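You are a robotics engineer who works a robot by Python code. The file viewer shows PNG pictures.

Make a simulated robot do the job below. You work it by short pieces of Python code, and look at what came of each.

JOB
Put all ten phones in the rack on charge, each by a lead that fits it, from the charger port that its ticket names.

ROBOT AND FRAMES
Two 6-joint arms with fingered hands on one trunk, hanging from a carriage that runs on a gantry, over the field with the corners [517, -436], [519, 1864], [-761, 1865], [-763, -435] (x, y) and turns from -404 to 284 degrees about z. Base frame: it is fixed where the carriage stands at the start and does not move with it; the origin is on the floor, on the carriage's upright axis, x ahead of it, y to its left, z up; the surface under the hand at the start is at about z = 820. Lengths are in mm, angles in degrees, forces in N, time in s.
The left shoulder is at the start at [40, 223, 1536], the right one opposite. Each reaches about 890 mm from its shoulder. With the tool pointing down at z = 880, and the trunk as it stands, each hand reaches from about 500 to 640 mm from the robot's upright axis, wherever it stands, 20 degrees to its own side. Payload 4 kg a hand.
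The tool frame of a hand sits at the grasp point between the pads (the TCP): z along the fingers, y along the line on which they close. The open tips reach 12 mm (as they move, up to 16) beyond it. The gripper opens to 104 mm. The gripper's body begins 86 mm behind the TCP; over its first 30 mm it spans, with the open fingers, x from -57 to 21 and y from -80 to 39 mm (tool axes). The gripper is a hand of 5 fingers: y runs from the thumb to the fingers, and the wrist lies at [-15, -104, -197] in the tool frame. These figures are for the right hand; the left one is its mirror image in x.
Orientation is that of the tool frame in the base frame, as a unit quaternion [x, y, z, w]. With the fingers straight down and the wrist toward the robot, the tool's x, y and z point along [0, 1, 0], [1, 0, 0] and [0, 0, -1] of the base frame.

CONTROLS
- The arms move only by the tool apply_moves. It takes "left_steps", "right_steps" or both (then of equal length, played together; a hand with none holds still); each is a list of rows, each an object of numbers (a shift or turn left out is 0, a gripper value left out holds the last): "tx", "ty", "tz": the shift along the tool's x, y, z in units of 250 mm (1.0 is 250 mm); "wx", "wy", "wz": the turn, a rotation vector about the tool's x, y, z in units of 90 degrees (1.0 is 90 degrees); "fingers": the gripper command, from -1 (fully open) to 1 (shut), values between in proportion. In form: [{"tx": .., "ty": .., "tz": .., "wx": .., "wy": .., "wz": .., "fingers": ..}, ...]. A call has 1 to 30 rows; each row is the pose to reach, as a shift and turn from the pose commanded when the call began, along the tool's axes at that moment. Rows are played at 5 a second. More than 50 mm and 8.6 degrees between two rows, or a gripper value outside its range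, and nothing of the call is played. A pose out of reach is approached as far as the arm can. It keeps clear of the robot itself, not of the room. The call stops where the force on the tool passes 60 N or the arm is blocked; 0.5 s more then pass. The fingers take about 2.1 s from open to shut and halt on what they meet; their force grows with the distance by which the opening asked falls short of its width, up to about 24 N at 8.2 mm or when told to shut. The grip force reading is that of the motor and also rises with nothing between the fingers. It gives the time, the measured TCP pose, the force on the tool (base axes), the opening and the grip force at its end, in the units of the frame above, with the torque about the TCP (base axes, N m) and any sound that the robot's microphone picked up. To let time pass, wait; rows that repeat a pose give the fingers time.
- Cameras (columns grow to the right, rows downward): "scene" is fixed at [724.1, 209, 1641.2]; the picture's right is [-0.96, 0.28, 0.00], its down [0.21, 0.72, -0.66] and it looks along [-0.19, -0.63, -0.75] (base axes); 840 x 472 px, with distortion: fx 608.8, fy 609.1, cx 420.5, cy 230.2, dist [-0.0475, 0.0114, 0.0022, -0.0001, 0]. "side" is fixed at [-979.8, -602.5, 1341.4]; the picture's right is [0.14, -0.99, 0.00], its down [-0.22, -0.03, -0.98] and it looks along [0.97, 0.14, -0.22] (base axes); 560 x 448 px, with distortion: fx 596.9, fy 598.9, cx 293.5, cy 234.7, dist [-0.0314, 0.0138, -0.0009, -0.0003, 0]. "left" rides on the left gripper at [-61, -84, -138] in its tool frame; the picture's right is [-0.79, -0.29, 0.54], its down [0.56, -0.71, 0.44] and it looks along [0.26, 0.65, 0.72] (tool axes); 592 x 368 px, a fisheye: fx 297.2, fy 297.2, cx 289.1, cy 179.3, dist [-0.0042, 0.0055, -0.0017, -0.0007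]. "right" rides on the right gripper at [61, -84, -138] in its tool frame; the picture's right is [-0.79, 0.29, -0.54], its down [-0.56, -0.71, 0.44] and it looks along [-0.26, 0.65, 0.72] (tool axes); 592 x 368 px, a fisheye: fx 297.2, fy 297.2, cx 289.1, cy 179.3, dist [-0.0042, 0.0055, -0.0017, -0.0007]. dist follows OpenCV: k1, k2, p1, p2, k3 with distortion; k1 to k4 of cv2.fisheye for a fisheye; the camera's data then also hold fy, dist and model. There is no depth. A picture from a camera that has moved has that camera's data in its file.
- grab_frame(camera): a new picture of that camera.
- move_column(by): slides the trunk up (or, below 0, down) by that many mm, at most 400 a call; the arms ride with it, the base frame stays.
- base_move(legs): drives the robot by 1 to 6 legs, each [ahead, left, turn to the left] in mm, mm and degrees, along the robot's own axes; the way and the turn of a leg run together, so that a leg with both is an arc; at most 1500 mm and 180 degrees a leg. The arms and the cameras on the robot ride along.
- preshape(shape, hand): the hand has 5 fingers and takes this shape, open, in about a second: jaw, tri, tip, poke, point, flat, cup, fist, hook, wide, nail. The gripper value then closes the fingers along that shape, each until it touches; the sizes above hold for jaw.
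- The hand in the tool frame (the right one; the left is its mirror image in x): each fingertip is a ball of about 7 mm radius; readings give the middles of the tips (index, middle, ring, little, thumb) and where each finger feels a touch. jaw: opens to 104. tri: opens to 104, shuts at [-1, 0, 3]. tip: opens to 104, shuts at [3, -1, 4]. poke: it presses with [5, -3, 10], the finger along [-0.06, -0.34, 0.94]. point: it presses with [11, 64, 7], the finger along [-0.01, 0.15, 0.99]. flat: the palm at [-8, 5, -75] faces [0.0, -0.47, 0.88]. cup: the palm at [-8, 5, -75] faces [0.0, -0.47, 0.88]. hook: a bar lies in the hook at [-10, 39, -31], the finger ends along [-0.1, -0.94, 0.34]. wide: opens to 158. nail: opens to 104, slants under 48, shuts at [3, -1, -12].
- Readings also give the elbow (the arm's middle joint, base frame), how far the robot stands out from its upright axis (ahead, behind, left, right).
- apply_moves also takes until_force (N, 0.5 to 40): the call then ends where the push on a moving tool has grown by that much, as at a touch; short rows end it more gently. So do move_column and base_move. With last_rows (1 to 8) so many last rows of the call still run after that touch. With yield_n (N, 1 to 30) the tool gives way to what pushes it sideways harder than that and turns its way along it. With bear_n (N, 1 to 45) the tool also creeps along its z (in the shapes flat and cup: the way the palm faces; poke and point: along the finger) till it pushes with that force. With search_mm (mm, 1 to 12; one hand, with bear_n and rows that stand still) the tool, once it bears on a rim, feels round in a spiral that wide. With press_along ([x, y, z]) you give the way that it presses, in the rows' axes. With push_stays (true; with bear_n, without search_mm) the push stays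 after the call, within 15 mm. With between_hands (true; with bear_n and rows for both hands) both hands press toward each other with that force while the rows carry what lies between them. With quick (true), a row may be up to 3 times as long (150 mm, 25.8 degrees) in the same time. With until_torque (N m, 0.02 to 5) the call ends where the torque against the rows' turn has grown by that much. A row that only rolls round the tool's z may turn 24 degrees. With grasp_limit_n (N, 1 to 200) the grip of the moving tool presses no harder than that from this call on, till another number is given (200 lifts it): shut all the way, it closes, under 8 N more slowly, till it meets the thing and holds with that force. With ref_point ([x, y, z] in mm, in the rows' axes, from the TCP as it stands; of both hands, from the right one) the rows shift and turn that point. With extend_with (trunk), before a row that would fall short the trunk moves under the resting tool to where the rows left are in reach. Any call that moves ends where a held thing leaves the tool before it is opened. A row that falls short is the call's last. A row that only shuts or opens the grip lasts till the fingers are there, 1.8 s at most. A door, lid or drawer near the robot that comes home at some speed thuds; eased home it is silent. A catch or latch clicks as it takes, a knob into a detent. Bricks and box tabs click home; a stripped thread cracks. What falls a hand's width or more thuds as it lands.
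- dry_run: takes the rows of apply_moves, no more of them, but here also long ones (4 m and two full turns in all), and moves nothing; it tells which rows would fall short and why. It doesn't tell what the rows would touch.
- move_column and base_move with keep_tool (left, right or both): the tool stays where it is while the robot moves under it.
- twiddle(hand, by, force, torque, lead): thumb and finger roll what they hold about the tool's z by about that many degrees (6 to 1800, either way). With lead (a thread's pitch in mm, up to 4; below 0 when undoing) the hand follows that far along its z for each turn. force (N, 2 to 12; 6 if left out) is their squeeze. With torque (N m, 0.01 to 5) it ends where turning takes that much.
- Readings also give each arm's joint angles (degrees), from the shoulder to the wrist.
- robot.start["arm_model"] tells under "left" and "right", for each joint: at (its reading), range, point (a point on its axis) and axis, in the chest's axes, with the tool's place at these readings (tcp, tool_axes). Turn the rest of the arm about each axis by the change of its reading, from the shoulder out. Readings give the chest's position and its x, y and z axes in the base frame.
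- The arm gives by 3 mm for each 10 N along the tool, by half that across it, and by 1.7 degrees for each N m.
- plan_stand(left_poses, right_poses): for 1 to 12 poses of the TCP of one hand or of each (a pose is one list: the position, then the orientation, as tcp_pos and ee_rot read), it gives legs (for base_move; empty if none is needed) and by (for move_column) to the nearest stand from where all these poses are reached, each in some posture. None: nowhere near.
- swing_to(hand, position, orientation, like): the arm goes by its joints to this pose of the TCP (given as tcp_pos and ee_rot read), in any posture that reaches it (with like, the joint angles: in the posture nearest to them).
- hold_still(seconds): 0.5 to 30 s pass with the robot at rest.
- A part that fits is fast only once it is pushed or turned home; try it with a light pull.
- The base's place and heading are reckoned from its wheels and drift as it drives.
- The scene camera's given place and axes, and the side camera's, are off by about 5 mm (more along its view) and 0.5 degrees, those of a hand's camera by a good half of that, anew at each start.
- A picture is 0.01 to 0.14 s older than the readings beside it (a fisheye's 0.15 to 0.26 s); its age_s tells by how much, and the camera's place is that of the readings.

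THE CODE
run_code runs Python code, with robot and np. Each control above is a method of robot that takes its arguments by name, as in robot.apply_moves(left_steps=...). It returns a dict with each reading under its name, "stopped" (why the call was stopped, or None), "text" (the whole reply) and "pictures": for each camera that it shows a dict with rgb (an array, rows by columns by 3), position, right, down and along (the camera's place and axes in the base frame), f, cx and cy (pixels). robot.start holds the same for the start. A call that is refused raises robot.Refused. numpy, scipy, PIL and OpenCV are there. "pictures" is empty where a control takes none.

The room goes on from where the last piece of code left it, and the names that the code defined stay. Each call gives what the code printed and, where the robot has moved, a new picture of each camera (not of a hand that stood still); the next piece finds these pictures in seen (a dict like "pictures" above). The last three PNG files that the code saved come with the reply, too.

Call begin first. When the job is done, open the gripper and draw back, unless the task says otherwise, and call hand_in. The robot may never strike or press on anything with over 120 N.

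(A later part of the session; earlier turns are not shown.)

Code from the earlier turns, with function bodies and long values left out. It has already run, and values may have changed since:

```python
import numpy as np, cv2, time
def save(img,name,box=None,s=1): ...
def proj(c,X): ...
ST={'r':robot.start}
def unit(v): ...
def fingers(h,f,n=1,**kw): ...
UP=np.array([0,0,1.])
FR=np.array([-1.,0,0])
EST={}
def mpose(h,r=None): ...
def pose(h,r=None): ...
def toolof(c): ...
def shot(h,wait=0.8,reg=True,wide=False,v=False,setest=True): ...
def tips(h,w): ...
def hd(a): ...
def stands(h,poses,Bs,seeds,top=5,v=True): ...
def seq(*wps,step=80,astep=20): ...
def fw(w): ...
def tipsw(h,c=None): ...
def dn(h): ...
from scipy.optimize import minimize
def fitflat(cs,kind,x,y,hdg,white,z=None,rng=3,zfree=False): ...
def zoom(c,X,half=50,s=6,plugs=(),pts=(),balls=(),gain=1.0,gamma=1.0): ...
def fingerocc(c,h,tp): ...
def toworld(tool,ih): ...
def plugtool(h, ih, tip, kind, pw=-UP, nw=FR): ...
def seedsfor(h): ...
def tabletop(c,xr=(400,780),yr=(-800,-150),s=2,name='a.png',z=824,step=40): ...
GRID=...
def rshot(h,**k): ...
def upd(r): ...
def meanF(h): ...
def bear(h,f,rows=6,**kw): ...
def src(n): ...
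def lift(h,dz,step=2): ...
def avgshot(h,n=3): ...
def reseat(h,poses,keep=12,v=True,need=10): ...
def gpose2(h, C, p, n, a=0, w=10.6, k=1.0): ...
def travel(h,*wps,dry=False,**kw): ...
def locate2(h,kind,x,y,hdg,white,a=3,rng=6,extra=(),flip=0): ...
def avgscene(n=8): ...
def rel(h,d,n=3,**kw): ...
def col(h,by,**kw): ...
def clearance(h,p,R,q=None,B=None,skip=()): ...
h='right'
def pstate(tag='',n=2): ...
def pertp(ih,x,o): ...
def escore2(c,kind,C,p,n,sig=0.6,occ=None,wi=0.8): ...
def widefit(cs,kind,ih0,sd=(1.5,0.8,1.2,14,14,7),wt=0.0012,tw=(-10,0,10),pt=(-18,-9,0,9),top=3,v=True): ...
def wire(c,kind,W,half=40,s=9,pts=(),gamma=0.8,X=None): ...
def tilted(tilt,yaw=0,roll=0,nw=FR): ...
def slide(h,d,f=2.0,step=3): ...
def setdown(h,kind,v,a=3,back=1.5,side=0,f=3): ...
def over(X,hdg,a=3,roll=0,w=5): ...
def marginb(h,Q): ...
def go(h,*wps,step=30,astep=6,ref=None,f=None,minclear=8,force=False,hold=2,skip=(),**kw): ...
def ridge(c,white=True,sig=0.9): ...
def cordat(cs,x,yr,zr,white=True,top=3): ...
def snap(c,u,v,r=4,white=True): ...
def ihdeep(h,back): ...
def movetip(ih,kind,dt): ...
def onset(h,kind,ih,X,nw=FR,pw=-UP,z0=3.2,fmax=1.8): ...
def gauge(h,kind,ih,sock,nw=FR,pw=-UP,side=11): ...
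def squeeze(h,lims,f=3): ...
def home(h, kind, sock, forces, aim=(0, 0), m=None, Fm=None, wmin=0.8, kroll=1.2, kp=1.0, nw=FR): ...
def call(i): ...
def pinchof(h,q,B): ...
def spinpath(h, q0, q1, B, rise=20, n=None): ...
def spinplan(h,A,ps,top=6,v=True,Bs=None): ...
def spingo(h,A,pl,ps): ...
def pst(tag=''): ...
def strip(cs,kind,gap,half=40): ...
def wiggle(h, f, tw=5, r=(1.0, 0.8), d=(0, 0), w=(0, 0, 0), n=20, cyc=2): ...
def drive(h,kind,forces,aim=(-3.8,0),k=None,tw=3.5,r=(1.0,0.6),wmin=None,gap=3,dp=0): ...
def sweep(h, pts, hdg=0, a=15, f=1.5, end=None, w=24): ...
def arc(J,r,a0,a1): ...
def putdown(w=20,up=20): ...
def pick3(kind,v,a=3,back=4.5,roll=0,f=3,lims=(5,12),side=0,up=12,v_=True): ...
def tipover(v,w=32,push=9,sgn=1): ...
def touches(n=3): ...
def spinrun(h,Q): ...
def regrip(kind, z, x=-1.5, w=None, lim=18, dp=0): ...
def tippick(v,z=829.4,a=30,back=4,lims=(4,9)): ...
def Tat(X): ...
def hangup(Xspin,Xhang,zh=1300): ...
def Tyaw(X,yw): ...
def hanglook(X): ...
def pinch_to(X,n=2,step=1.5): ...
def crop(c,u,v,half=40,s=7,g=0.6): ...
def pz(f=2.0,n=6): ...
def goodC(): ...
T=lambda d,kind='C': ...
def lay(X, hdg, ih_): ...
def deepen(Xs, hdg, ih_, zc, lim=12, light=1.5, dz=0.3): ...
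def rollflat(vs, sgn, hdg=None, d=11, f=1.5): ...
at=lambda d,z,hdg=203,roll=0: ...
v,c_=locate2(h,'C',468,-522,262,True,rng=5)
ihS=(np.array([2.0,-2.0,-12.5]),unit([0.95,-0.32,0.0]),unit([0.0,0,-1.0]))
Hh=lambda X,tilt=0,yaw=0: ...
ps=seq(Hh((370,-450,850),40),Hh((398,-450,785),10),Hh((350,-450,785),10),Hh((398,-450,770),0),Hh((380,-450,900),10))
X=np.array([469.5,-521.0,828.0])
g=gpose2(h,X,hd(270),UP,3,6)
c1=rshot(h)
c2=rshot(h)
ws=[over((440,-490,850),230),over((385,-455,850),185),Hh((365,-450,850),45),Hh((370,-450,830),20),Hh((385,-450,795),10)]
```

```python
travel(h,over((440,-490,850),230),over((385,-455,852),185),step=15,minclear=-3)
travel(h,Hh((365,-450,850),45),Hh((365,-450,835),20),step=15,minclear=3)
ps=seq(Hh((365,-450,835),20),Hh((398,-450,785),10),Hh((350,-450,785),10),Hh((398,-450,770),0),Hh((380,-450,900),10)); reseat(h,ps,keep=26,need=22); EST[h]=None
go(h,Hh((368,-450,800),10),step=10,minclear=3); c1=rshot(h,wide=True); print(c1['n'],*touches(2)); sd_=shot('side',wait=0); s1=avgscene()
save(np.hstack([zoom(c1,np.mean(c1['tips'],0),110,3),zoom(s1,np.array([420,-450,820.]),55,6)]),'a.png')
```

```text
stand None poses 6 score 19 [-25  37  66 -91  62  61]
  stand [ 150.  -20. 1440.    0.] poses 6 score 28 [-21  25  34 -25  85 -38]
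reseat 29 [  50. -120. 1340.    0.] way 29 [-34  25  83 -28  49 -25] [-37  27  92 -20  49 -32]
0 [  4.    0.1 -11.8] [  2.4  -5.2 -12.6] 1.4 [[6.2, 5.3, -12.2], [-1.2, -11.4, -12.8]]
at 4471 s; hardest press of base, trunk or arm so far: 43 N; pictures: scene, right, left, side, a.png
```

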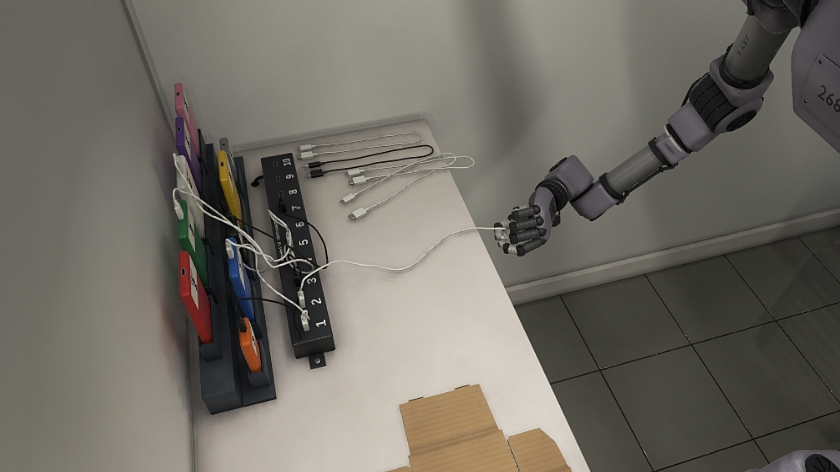

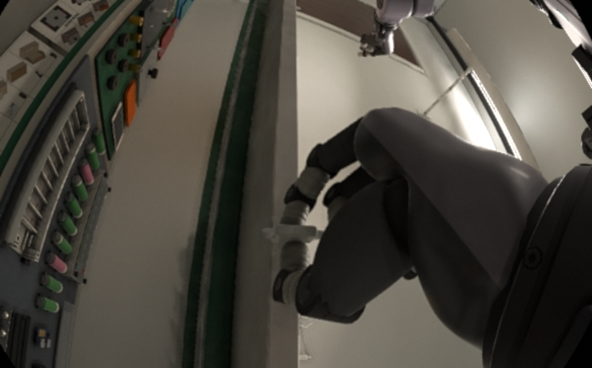

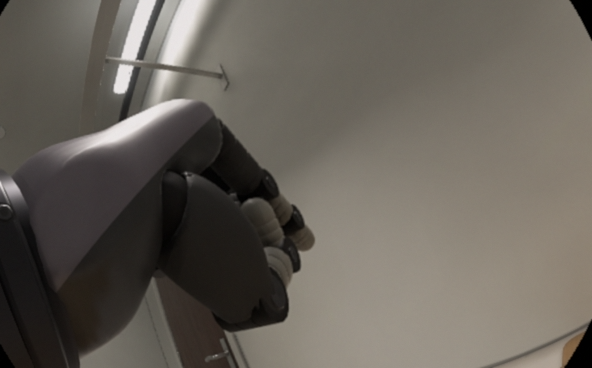

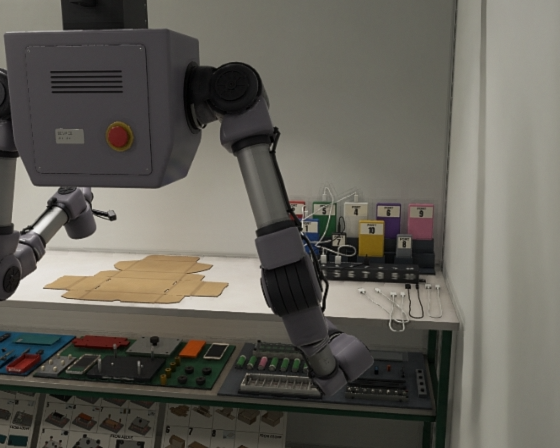

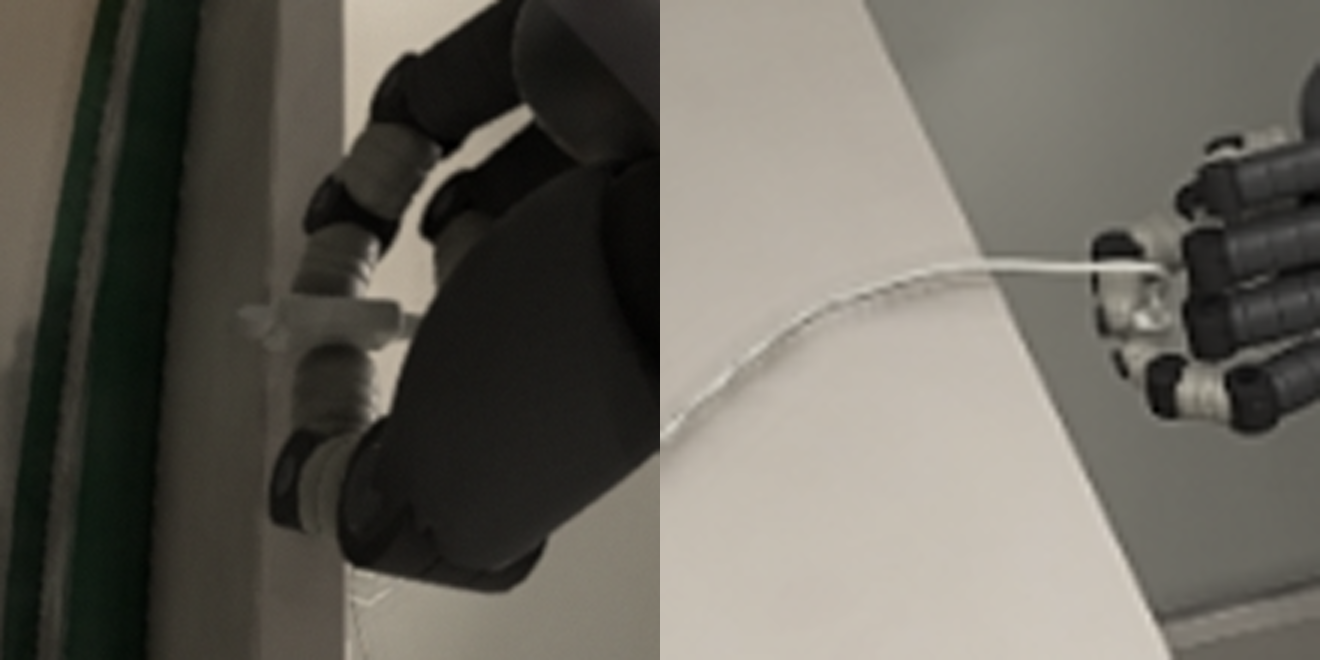

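```python
go(h,Hh((374,-450,780),8),Hh((388,-450,762),5),step=5,minclear=0); c0=rshot(h); print(meanF(h))
upd(robot.apply_moves(**{h+'_steps':[{'fingers':fw(w_)} for w_ in (7,7,7,12,12,18,18,26,26,26)]})); EST[h]=None; upd(robot.hold_still(seconds=2)); c1=rshot(h)
go(h,Hh((355,-450,762),5),step=5,minclear=0); upd(robot.hold_still(seconds=3)); c2=avgshot(h); s1=avgscene()
X=np.array([392,-450,762.]); save(np.hstack([zoom(k,X,60,4,gamma=0.6) for k in (c0,c1,c2)]+[zoom(s1,X,30,8)]),'a.png')
```

```text
[-0.1   0.19  0.13]
at 4487 s; hardest press of base, trunk or arm so far: 43 N; pictures: scene, right, side, a.png
```

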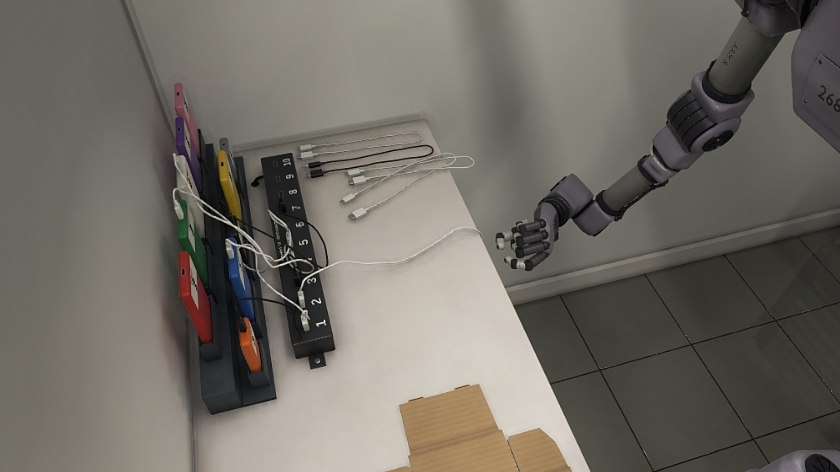

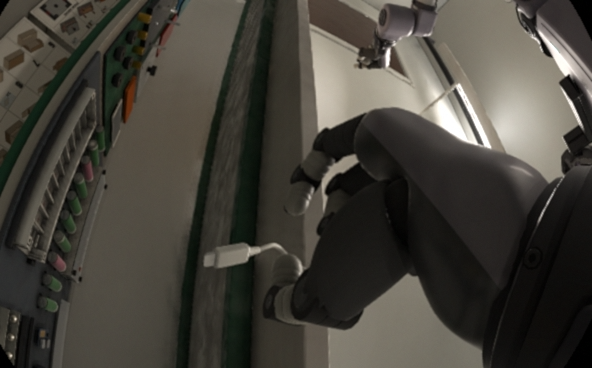

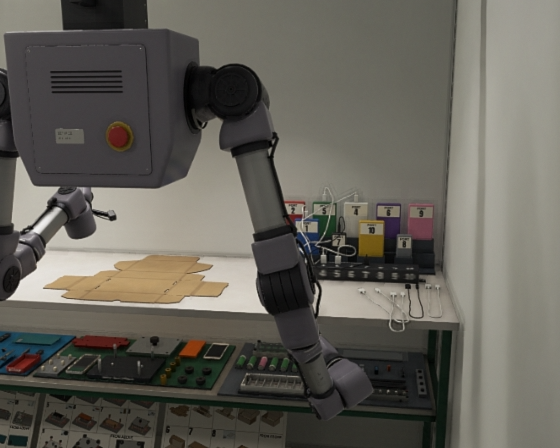

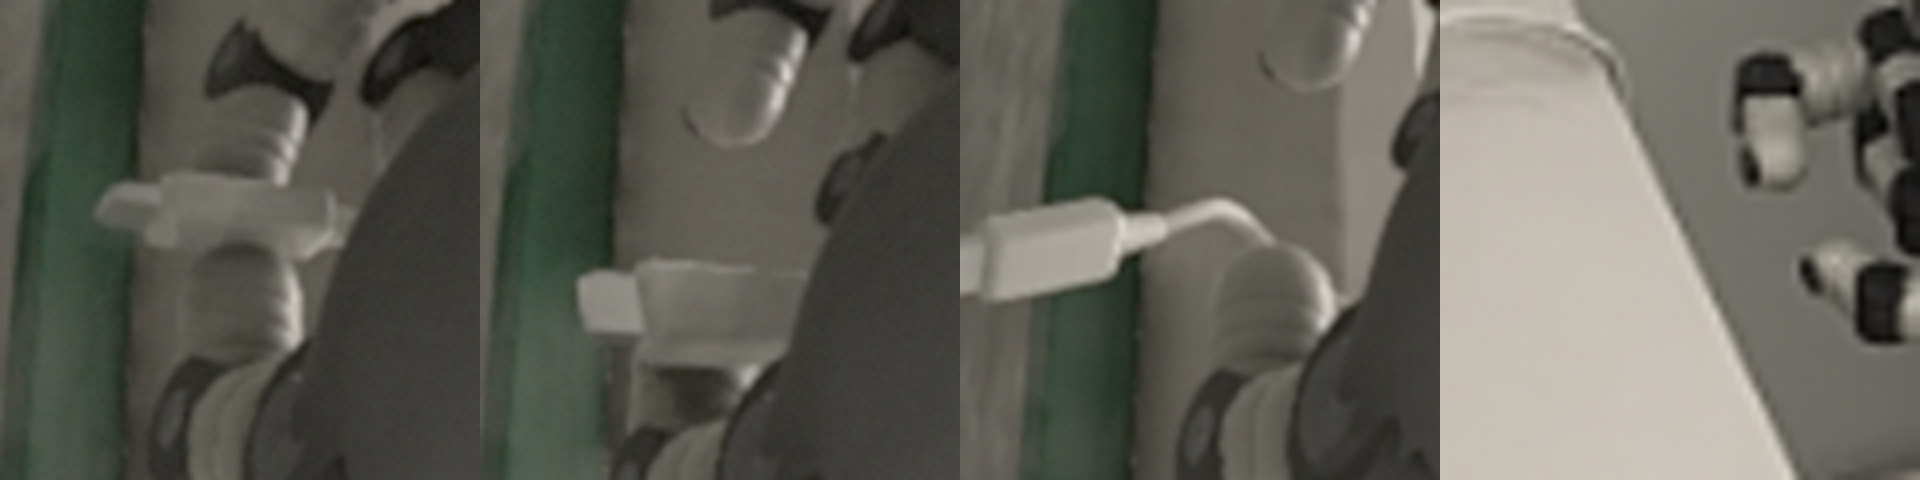

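```python
print(src('escore')); print(src('pertp')); print(src('escore2'))
cs=[c2]
for X,tl,yw in (((350,-425,755),5,-20),((355,-470,755),5,22),((355,-452,775),25,0)):
    go(h,Hh(X,tl,yw),step=10,minclear=3); cs.append(avgshot(h))
save(np.hstack([zoom(k,np.array([405,-455,745.]),60,4,gamma=0.6) for k in cs]),'a.png')
```

```text
#29 def escore(c,kind,C,p,n,sig=0.6,white=None,occ=None):
    pts,nr,part=outline(c,kind,C,p,n); gx,gy=grads(c,sig); yx=pts[:,::-1].T
    g=map_coordinates(gx,yx,order=1)*nr[:,0]+map_coordinates(gy,yx,order=1)*nr[:,1]
    v=np.abs(g) if white is None else np.where(part==0,np.maximum(-g if white else g,0),np.abs(g))
    v=np.sqrt(v+0.004)-np.sqrt(0.004)
    if occ is not None: v=v*~occ(pts)
    return v.sum()/140

#268 def pertp(ih,x,o):
    C,p,n=ih; s_=np.cross(n,p); M=np.stack([p,s_,n],1); R=rv(M@x[3:6]); return o+R@(C-o)+M@x[:3],R@p,R@n

#270 def escore2(c,kind,C,p,n,sig=0.6,occ=None,wi=0.8):
    s0=escore(c,kind,C,p,n,sig,None,occ); pts,nr,w=inner(c,kind,C,p,n)
    if len(pts)==0: return s0
    gx,gy=grads(c,sig); yx=pts[:,::-1].T; g=np.abs(map_coordinates(gx,yx,order=1)*nr[:,0]+map_coordinates(gy,yx,order=1)*nr[:,1]); v=np.sqrt(g+0.004)-np.sqrt(0.004)
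    if occ is not None: v=v*~occ(pts)
    return s0+wi*(v*w).sum()/1.5/140

Traceback (most recent call last):
  File "code466", line 4, in <module>
    go(h,Hh(X,tl,yw),step=10,minclear=3); cs.append(avgshot(h))
    ~~^^^^^^^^^^^^^^^^^^^^^^^^^^^^^^^^^^
  File "code295", line 10, in go
    if not force and (o['bad'] or o['clear'][0]<min(minclear,c0-0.5) or o['jump']>45): raise RuntimeError('path refused %s'%o)
                                                                                       ^^^^^^^^^^^^^^^^^^^^^^^^^^^^^^^^^^^^^^^
RuntimeError: path refused {'n': 7, 'bad': (6, 94), 'margin': 0, 'jump': 22, 'clear': (49.5, 'table', 10, 6), 'q': array([ 14.,  23.,   0.,   2., -59., 114., -59.])}
at 4489 s; hardest press of base, trunk or arm so far: 43 N; pictures: scene, right, side
```

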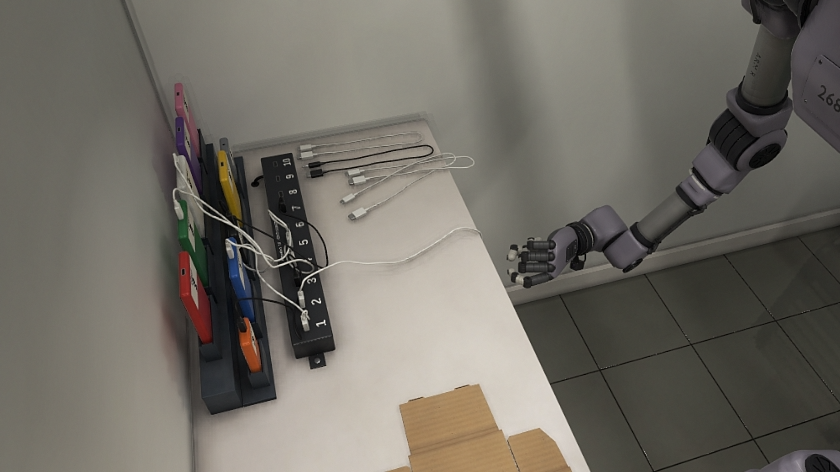

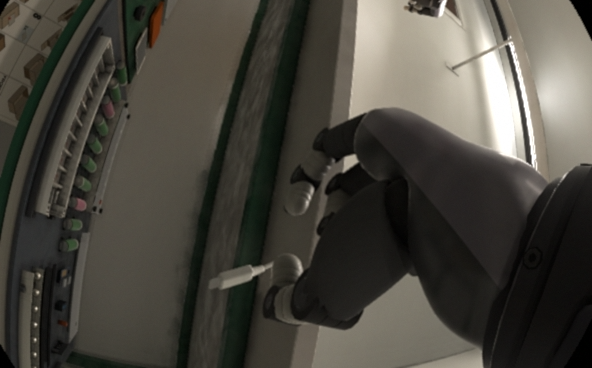

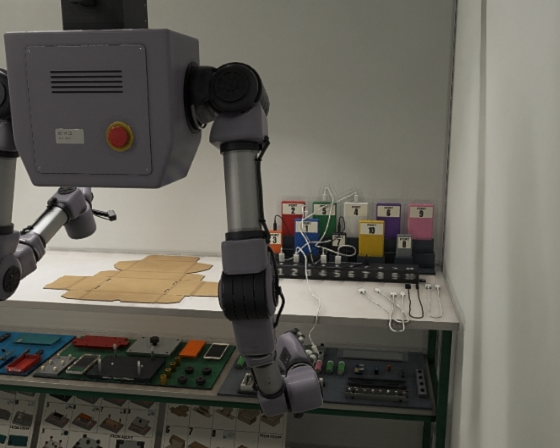

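```python
print(src('rayc')[:600]); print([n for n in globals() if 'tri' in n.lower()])
def pixray(c,uv):
    # ray through a pixel, by search on proj
    from scipy.optimize import least_squares
    f=lambda a:proj(c,c['position']+200*(c['along']+a[0]*c['right']+a[1]*c['down']))-uv; a=least_squares(f,[0,0]).x; return unit(c['along']+a[0]*c['right']+a[1]*c['down'])
def tria(cs,uvs):
    A=np.zeros((3,3)); b=np.zeros(3)
    for c,uv in zip(cs,uvs): d=pixray(c,np.array(uv,float)); P=np.eye(3)-np.outer(d,d); A+=P; b+=P@c['position']
    X=np.linalg.solve(A,b); return X,[np.round(proj(c,X)-uv,1).tolist() for c,uv in zip(cs,uvs)]
Xt,e1=tria(cs,[(205,260),(210,285)]); Xr,e2=tria(cs,[(249,252),(252,271)]); print(Xt,e1,Xr,e2,np.linalg.norm(Xt-Xr))
def freefit(cs,kind,C,p,tws=range(-90,90,20),ref=FR,v=True):
    p=unit(p); n=unit(ref-p*(p@ref)); W0=(np.array(C,float),p,n); occs=[fingerocc(c,c['hand'],c.get('ft',ST['r'][c['hand']+'_fingertips'])) for c in cs]
    f=lambda x,sig:-np.mean([escore2(c,kind,*pertp(W0,x,W0[0]),sig,o) for c,o in zip(cs,occs)]); out=[]
    for t in tws:
        x=np.array([0,0,0,t,0,0.]); st=np.array([1,1,1,8,4,4.])
        for sig in (1.2,0.6):
            s_=minimize(f,x,args=(sig,),method='Nelder-Mead',options=dict(initial_simplex=np.vstack([x,x+np.diag(st)]),xatol=0.05,fatol=1e-5,maxfev=250)); x=s_.x; st=st*0.5
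        out.append((s_.fun,x))
    out.sort(key=lambda t:t[0])
    if v: print([(round(-float(a),3),np.round(x,1).tolist()) for a,x in out[:4]])
    return pertp(W0,out[0][1],W0[0])
p_=unit(Xt-Xr); Wp=freefit(cs,'C',(Xt+Xr)/2-3.5*p_,p_); print(Wp)
save(np.hstack([wire(k,'C',Wp,40,9,gamma=0.6) for k in cs]),'a.png')
```

```text
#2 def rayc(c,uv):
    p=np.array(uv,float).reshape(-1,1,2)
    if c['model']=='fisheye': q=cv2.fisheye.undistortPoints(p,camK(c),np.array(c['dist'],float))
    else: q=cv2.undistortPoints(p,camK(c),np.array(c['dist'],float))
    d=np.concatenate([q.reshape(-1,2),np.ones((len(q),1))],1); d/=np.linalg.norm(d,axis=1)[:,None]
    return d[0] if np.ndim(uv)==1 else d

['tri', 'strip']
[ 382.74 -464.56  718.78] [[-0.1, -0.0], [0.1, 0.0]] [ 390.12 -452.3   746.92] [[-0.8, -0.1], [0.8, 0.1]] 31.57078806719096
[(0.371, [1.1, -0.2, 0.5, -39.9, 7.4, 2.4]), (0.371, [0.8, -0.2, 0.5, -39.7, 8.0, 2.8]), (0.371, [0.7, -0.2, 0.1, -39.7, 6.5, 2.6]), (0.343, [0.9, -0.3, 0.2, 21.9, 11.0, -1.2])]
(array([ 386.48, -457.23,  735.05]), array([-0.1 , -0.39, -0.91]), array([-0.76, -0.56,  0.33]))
at 4489 s; hardest press of base, trunk or arm so far: 43 N; pictures: a.png
```

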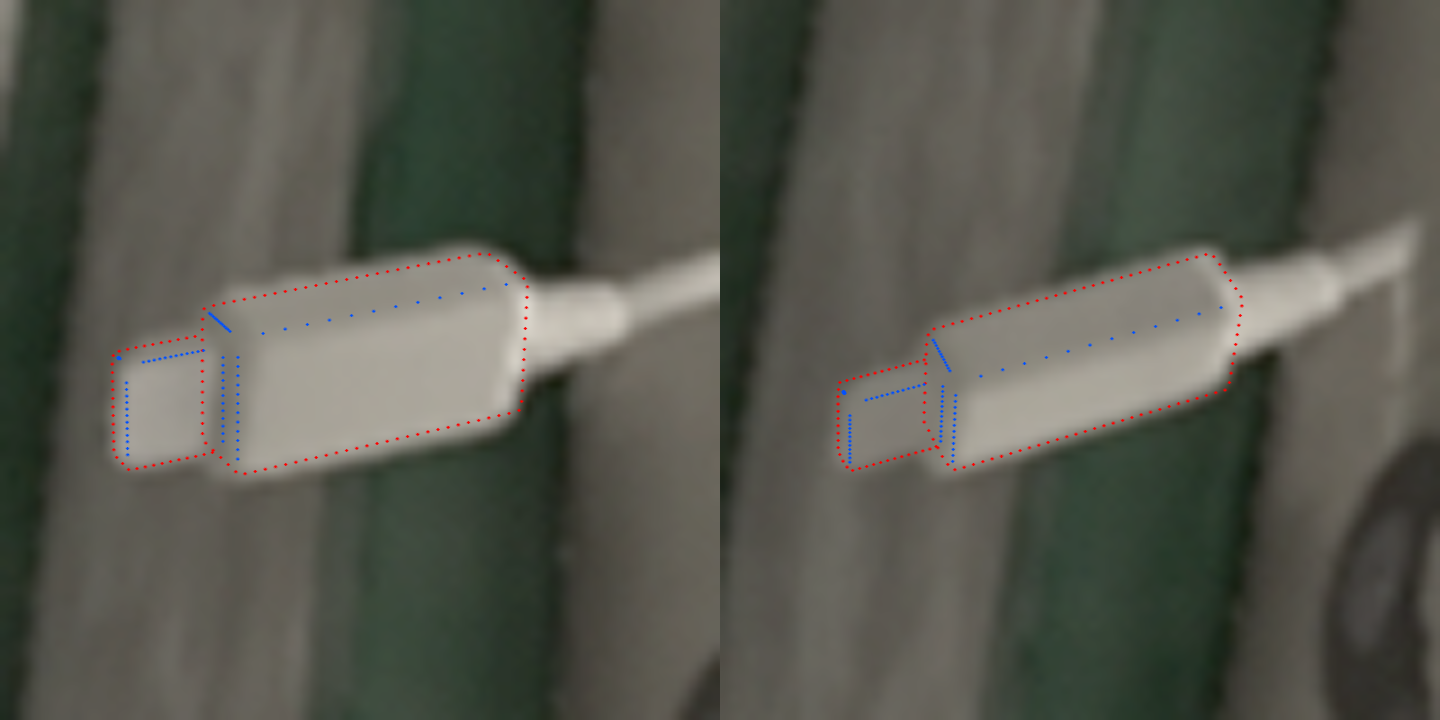

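```python
def gfree(W,a=0,back=4.5,off=0,w=10.6): 
    g=gpose2(h,W[0]-back*W[1],W[1],W[2],a,w); return g[0]-off*g[1][:,2],g[1]
for a in (-10,0,12,25):
    ps=seq(gfree(Wp,a,off=50),gfree(Wp,a)); print('a',a,clearance(h,*gfree(Wp,a))); out=stands(h,ps,GRID[h],seedsfor(h),top=3)
print({k:(GRID[h][:,i].min(),GRID[h][:,i].max()) for i,k in enumerate('xyzt')})
```

```text
a -10 (5.7, 'table', 9)
35 [   0. -320. 1340.   10.] margin 35 clear 75 q5 80 [-12  17  49 -63  80 -44] [ -5  14  42 -67  80 -44]
35 [   0. -320. 1340.   10.] margin 35 clear 75 q5 80 [-12  17  49 -63  80 -44] [ -5  14  42 -67  80 -44]
35 [   0. -320. 1340.   10.] margin 35 clear 75 q5 80 [-12  17  49 -63  80 -44] [ -5  14  42 -67  80 -44]
a 0 (6.7, 'table', 9)
41 [   0. -270. 1340.   10.] margin 41 clear 85 q5 74 [-18  23  59 -63  74 -32] [ -9  19  50 -67  74 -33]
41 [   0. -270. 1340.   10.] margin 41 clear 85 q5 73 [-18  23  59 -63  73 -32] [ -9  19  50 -67  74 -33]
41 [   0. -270. 1340.   10.] margin 41 clear 85 q5 73 [-18  23  59 -63  73 -32] [ -9  19  50 -67  74 -33]
a 12 (7.1, 'table', 9)
44 [   0. -220. 1340.   10.] margin 44 clear 95 q5 66 [-22  30  67 -65  66 -18] [-13  25  57 -71  68 -19]
44 [   0. -220. 1340.   10.] margin 44 clear 95 q5 66 [-22  30  67 -65  66 -18] [-13  25  57 -71  68 -19]
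44 [ -50. -220. 1340.   10.] margin 44 clear 107 q5 69 [-13  29  60 -68  69 -15] [ -3  25  48 -74  71 -18]
a 25 (6.4, 'table', 9)
47 [ -50. -220. 1340.   10.] margin 49 clear 93 q5 63 [-14  32  71 -81  63   7] [ -5  26  58 -85  65   2]
47 [ -50. -220. 1340.   10.] margin 49 clear 93 q5 63 [-15  32  71 -81  63   7] [ -5  26  58 -85  65   2]
47 [ -50. -170. 1340.   10.] margin 47 clear 123 q5 66 [-14  36  65 -74  66   1] [ -4  30  52 -80  68  -3]
{'x': (np.float64(-50.0), np.float64(200.0)), 'y': (np.float64(-420.0), np.float64(180.0)), 'z': (np.float64(1340.0), np.float64(1590.0)), 't': (np.float64(-40.0), np.float64(100.0))}
at 4489 s; hardest press of base, trunk or arm so far: 43 N; pictures: none, as the robot has not moved
```

```python
go(h,Hh((320,-440,780),10,-10),step=15,minclear=3)
ps=seq(gfree(Wp,10,off=70),gfree(Wp,10),gfree(Wp,-8,off=45),gfree(Wp,28,off=45)); travel(h,Hh((310,-480,790),15,5),minclear=3); reseat(h,ps,keep=30,need=25)
go(h,gfree(Wp,10,off=70),step=15,minclear=3); fingers(h,fw(22),2); cs=[]
for a,off in ((-8,40),(28,40),(10,28)):
    go(h,gfree(Wp,a,off=off),step=10,minclear=3); upd(robot.hold_still(seconds=0.8)); c=avgshot(h); c['ft']=ST['r'][h+'_fingertips']; cs.append(c)
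save(np.hstack([wire(k,'C',Wp,45,6,gamma=0.6) for k in cs]),'a.png')
```

```text
stand None poses 2 score 35 [-30  24  61 -27  73 -35]
reseat 26 [   0. -220. 1340.   10.] way 27 [-36  16  74 -24  59 -40] [-23  33  78 -81  59  10]
at 4509 s; hardest press of base, trunk or arm so far: 43 N; pictures: scene, right, left, side, a.png
```

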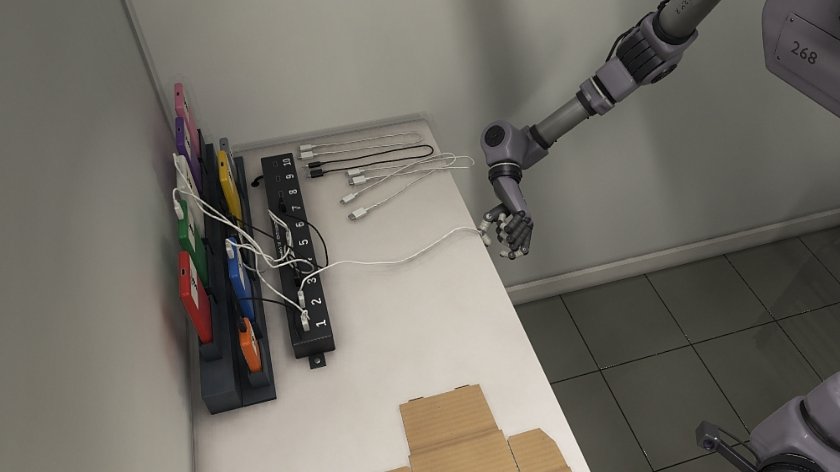

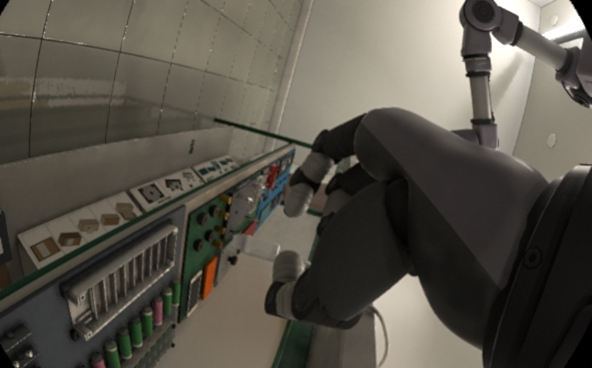

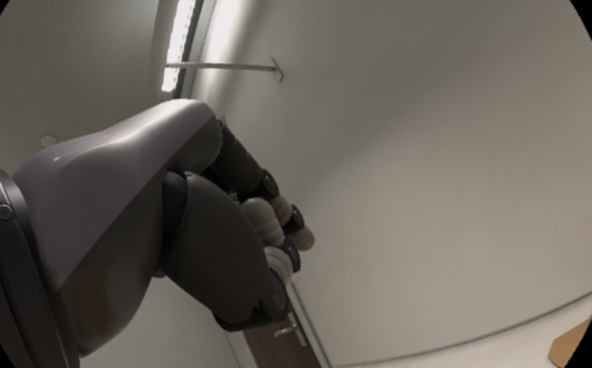

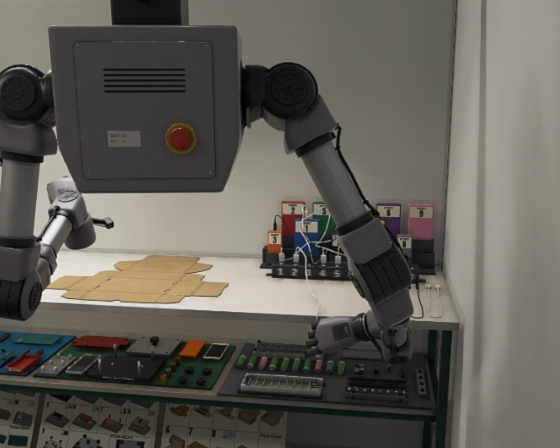

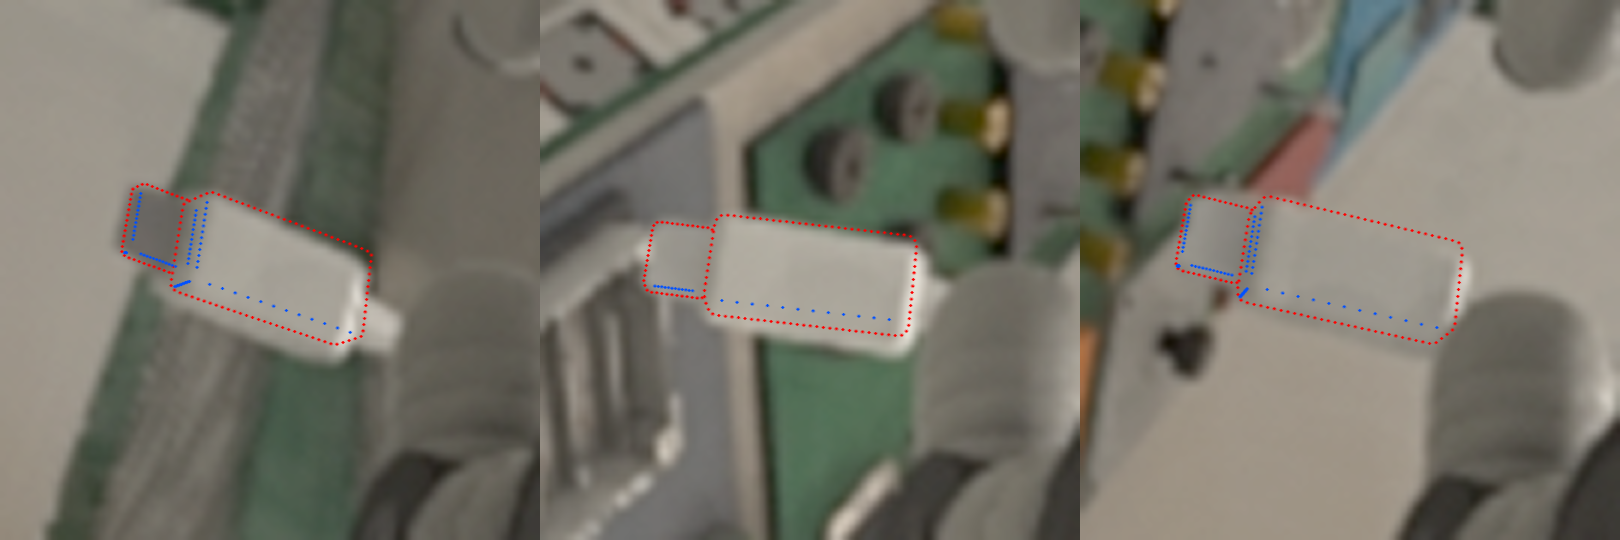

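```python
Wp=freefit(cs,'C',Wp[0],Wp[1],tws=(-10,0,10,20),ref=Wp[2]); print(Wp); ims=[wire(k,'C',Wp,40,5,gamma=0.7) for k in cs]
g=gfree(Wp,5,back=4.5,off=0); go(h,gfree(Wp,5,off=16),step=6,minclear=-2); c=rshot(h); go(h,g,step=3,minclear=-6,until_force=2); c=rshot(h,wait=1); go(h,g,minclear=-6); c3=avgshot(h); c3['ft']=ST['r'][h+'_fingertips']
M=np.stack([Wp[1],np.cross(Wp[2],Wp[1]),Wp[2]],1); print('tips in plug axes',np.round((tipsw(h,c3)-Wp[0])@M,1).tolist(),meanF(h))
save(np.hstack(ims+[wire(c3,'C',Wp,40,5,gamma=0.7)]),'a.png')
```

```text
[(0.288, [0.7, 1.4, 0.4, -3.3, -0.9, -4.1]), (0.288, [0.7, 1.4, 0.4, -3.2, -0.9, -4.0]), (0.288, [0.7, 1.3, 0.3, -3.5, -1.0, -4.1]), (0.287, [0.8, 1.5, 0.7, -3.1, -0.5, -3.9])]
(array([ 387.  , -458.74,  734.84]), array([-0.16, -0.35, -0.92]), array([-0.72, -0.59,  0.35]))
tips in plug axes [[-5.9, -15.9, 2.0], [-1.9, 20.3, 3.1]] [ 0.03  0.07 -0.33]
at 4515 s; hardest press of base, trunk or arm so far: 43 N; pictures: scene, right, side, a.png
```

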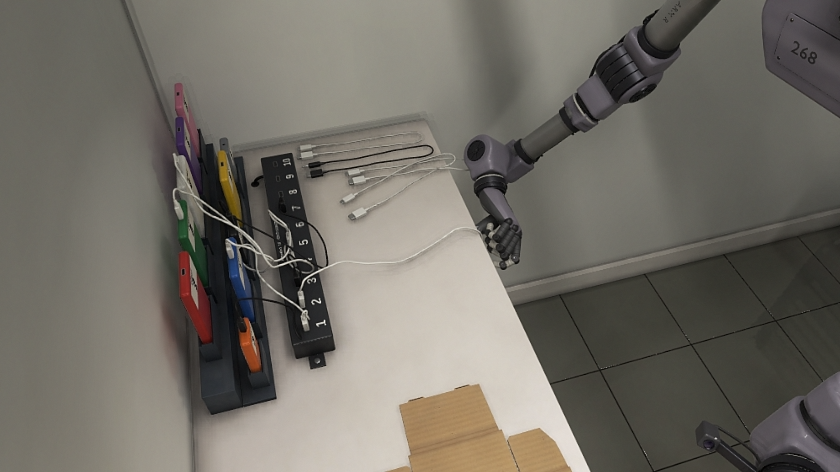

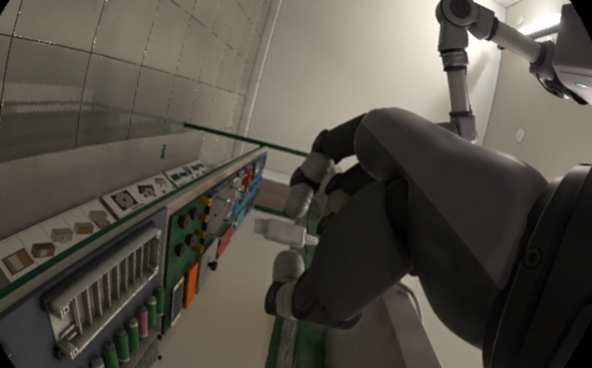

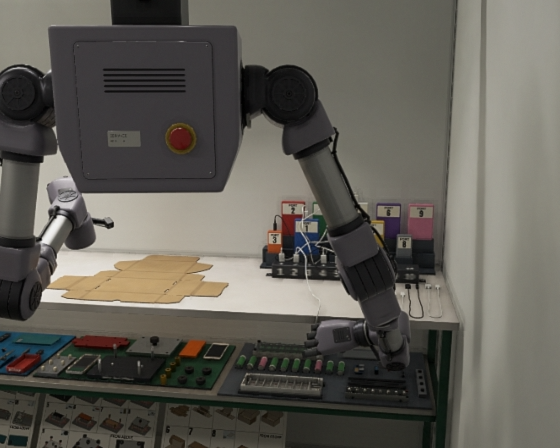

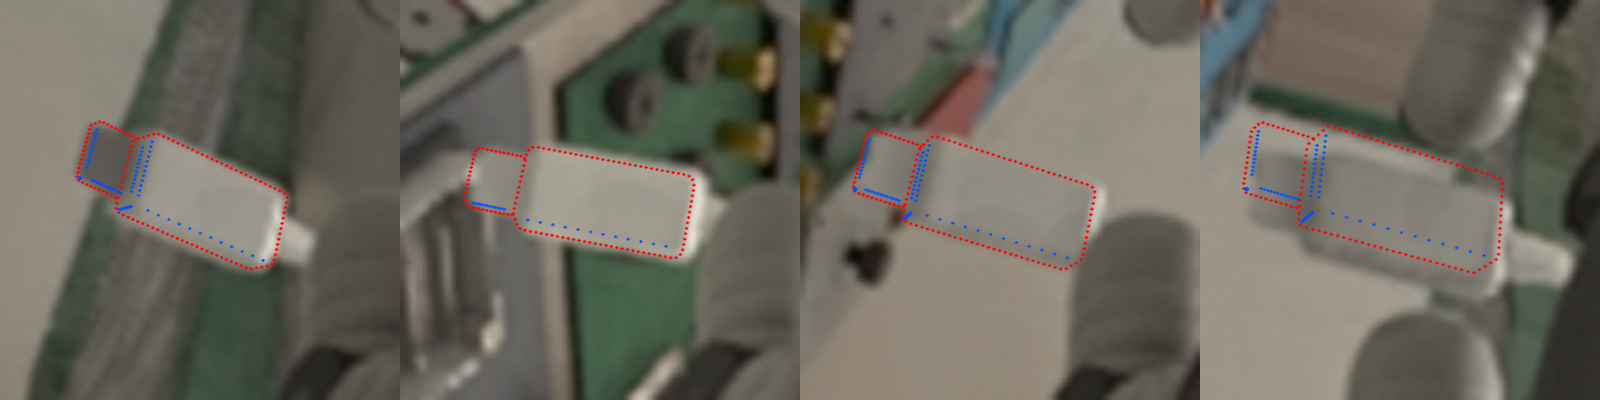

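```python
print(c3['n'],[k['n'] for k in cs]); tl=toolof(c3); ihw=(tl[1].T@(Wp[0]-tl[0]),tl[1].T@Wp[1],tl[1].T@Wp[2]); print(ihw,ST['r'][h+'_fingertips'],pose(h)[0],mpose(h)[0],tl[0],g[0],tips(h,10.6))
i1=widefit([c3],'C',(ihw[0]+[0,-2.5,0],ihw[1],ihw[2]),sd=(2,3,6,6,6,6),pt=(0,),tw=(-5,0,5)); print(i1)
save(wire(c3,'C',toworld(tl,i1),60,8,gamma=0.7),'a.png')
```

```text
0 [0, 0, 0]
(array([ 8.09,  0.03, -9.98]), array([ 0.96, -0.25,  0.09]), array([ 0.09, -0.02, -1.  ])) [[6.6, 16.9, -12.5], [-10.1, -3.7, -47.5], [-25.6, -6.6, -54.7], [-41.8, -8.7, -61.1], [1.4, -19.2, -13.3]] [ 397.46 -448.62  736.98] [ 397.04 -450.36  738.4 ] [ 397.21 -451.51  737.8 ] [ 397.46 -448.62  736.98] (array([  6.96,  11.5 , -12.1 ]), array([  0.4, -13.4, -13. ]))
 wide [(0.314, [-1.0, 1.0, 1.1, -4.6, 1.8, 0.1])]
(array([  6.92,  -3.16, -11.03]), array([ 0.96, -0.25,  0.12]), array([ 0.1 , -0.11, -0.99]))
at 4515 s; hardest press of base, trunk or arm so far: 43 N; pictures: a.png
```

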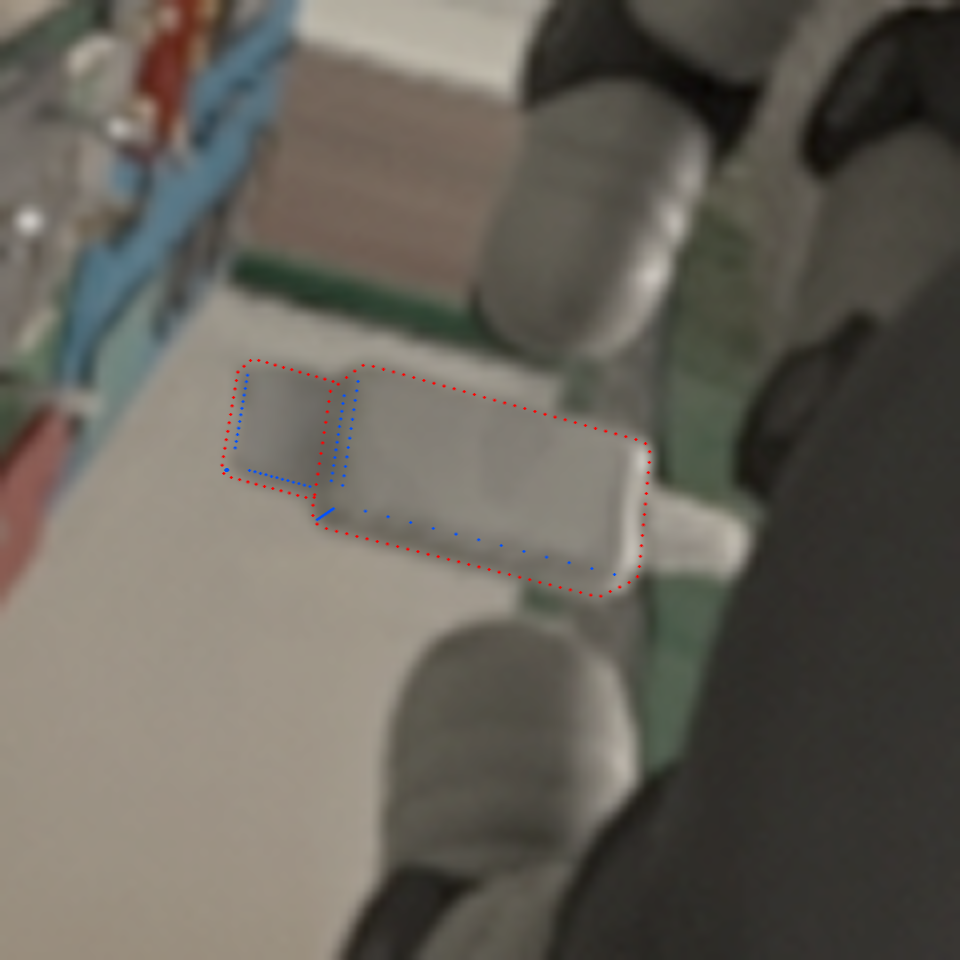

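```python
for it in range(3):
    d=np.array([i1[0][0]-7.5,i1[0][1]+2.2,i1[0][2]+13.4]); print('d',np.round(d,1))
    if abs(d[2])<0.7: break
    rel(h,pose(h)[1]@d,n=2); upd(robot.hold_still(seconds=1.0)); c3=avgshot(h)
    i1=widefit([c3],'C',(i1[0]-d,i1[1],i1[2]),sd=(2,3,6,6,6,6),pt=(0,),tw=(-5,0,5)); print(i1[0])
for l_ in (3,10): upd(robot.apply_moves(**{h+'_steps':[{'fingers':1.0}]*6},grasp_limit_n=l_)); EST[h]=None
c4=avgshot(h); print(*touches()); ih=widefit([c4],'C',i1,sd=(2,2,2,10,7,7),pt=(-5,5),tw=(-10,0,10)); print(ih)
save(np.hstack([wire(c3,'C',toworld(toolof(c3),i1),45,8,gamma=0.7),wire(c4,'C',toworld(toolof(c4),ih),45,8,gamma=0.7)]),'a.png')
```

```text
d [-0.6 -1.   2.4]
 wide [(0.334, [1.6, 0.4, 2.1, -0.8, -3.6, 0.8])]
[  9.08  -3.32 -15.46]
d [ 1.6 -1.1 -2.1]
 wide [(0.313, [1.6, 1.1, 1.7, -0.1, -0.2, 0.2])]
[  8.75  -3.86 -14.87]
d [ 1.2 -1.7 -1.5]
 wide [(0.314, [1.3, 1.4, 2.9, 0.4, -3.8, 1.5])]
[  8.42  -4.34 -16.35]
None None 0.0 [[6.0, 2.8, -12.5], [-0.5, -5.1, -13.9]]
 wide [(0.216, [2.2, -0.6, 0.8, -13.5, 4.2, -3.8]), (0.212, [2.6, -1.1, -0.3, -10.6, -0.3, -2.6])]
(array([ 10.83,  -3.97, -16.86]), array([ 0.97, -0.23,  0.05]), array([-0.03, -0.32, -0.95]))
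at 4529 s; hardest press of base, trunk or arm so far: 43 N; pictures: scene, right, side, a.png
```

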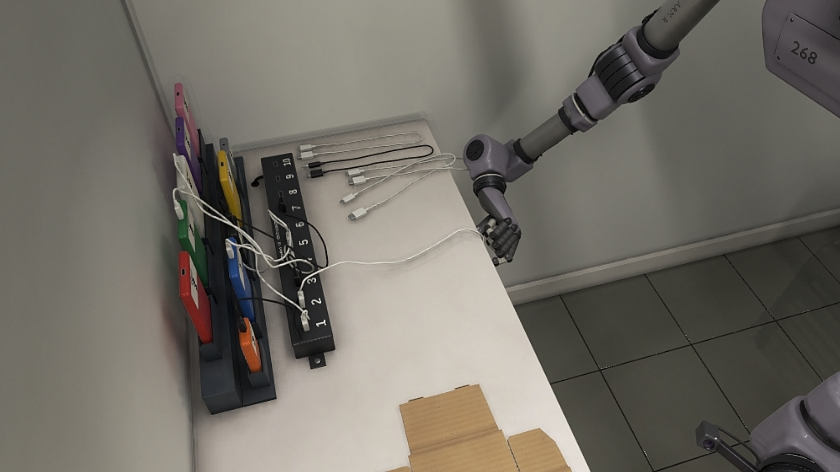

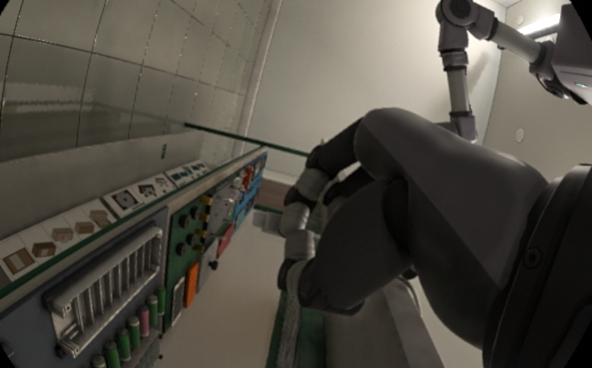

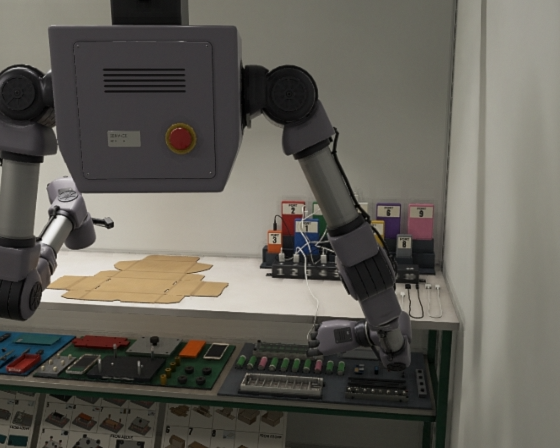

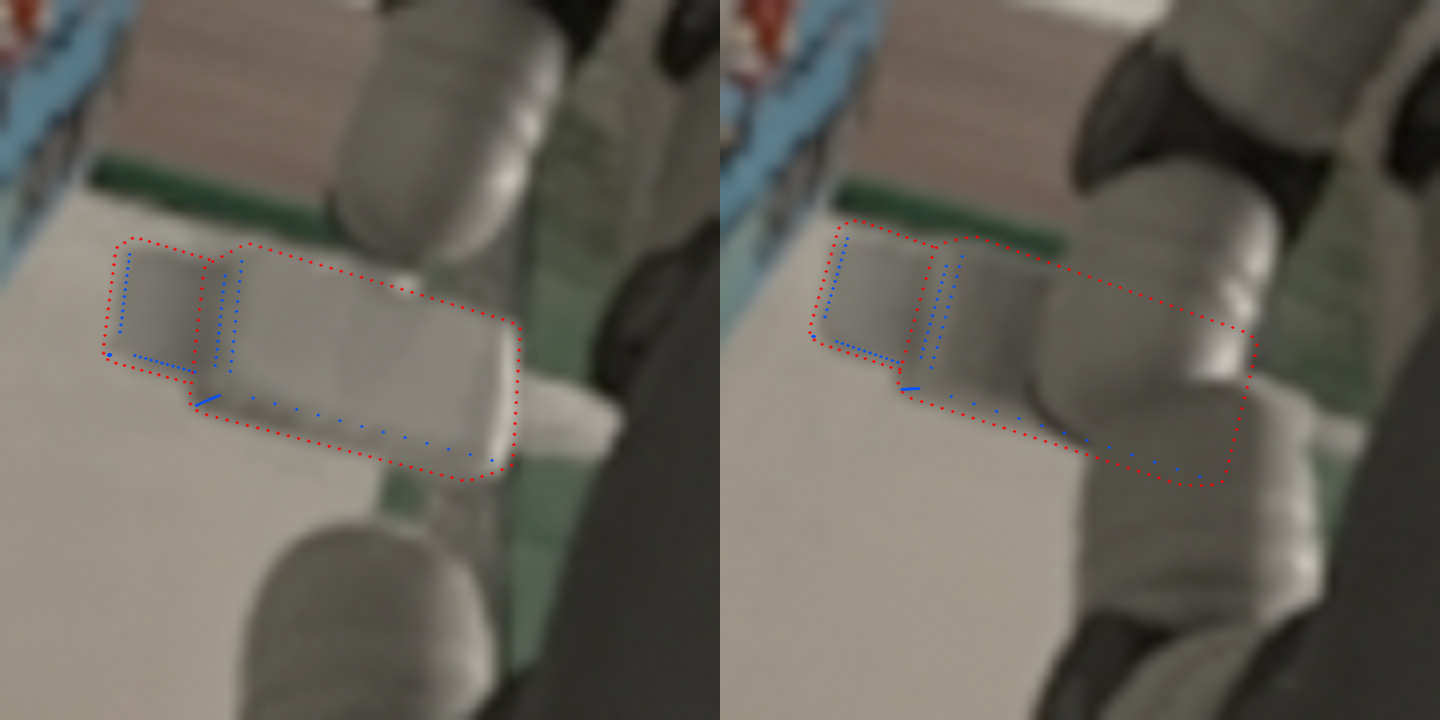

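```python
fingers(h,fw(24),4); rel(h,pose(h)[1]@np.array([0,0,-22.]),n=3); upd(robot.hold_still(seconds=2)); cs=[]
for by in (22,-22,-18):
    col(h,by); upd(robot.hold_still(seconds=0.8)); c=avgshot(h); c['ft']=ST['r'][h+'_fingertips']; cs.append(c); print(c['position'])
Wq=freefit(cs,'C',Wp[0],Wp[1],tws=(-5,5),ref=Wp[2]); print(Wq,Wp[0])
save(np.hstack([wire(k,'C',Wq,40,7,gamma=0.7) for k in cs]),'a.png')
```

```text
[ 309.19 -626.74  766.01]
[ 309.79 -627.05  744.61]
[ 310.08 -627.45  726.01]
[(0.222, [1.3, -0.5, -0.9, -3.2, 0.0, 0.5]), (0.222, [1.4, -0.3, -0.8, -3.7, -0.1, 0.6])]
(array([ 387.14, -458.33,  733.21]), array([-0.16, -0.35, -0.92]), array([-0.69, -0.63,  0.36])) [ 387.   -458.74  734.84]
at 4543 s; hardest press of base, trunk or arm so far: 43 N; pictures: scene, right, left, side, a.png
```

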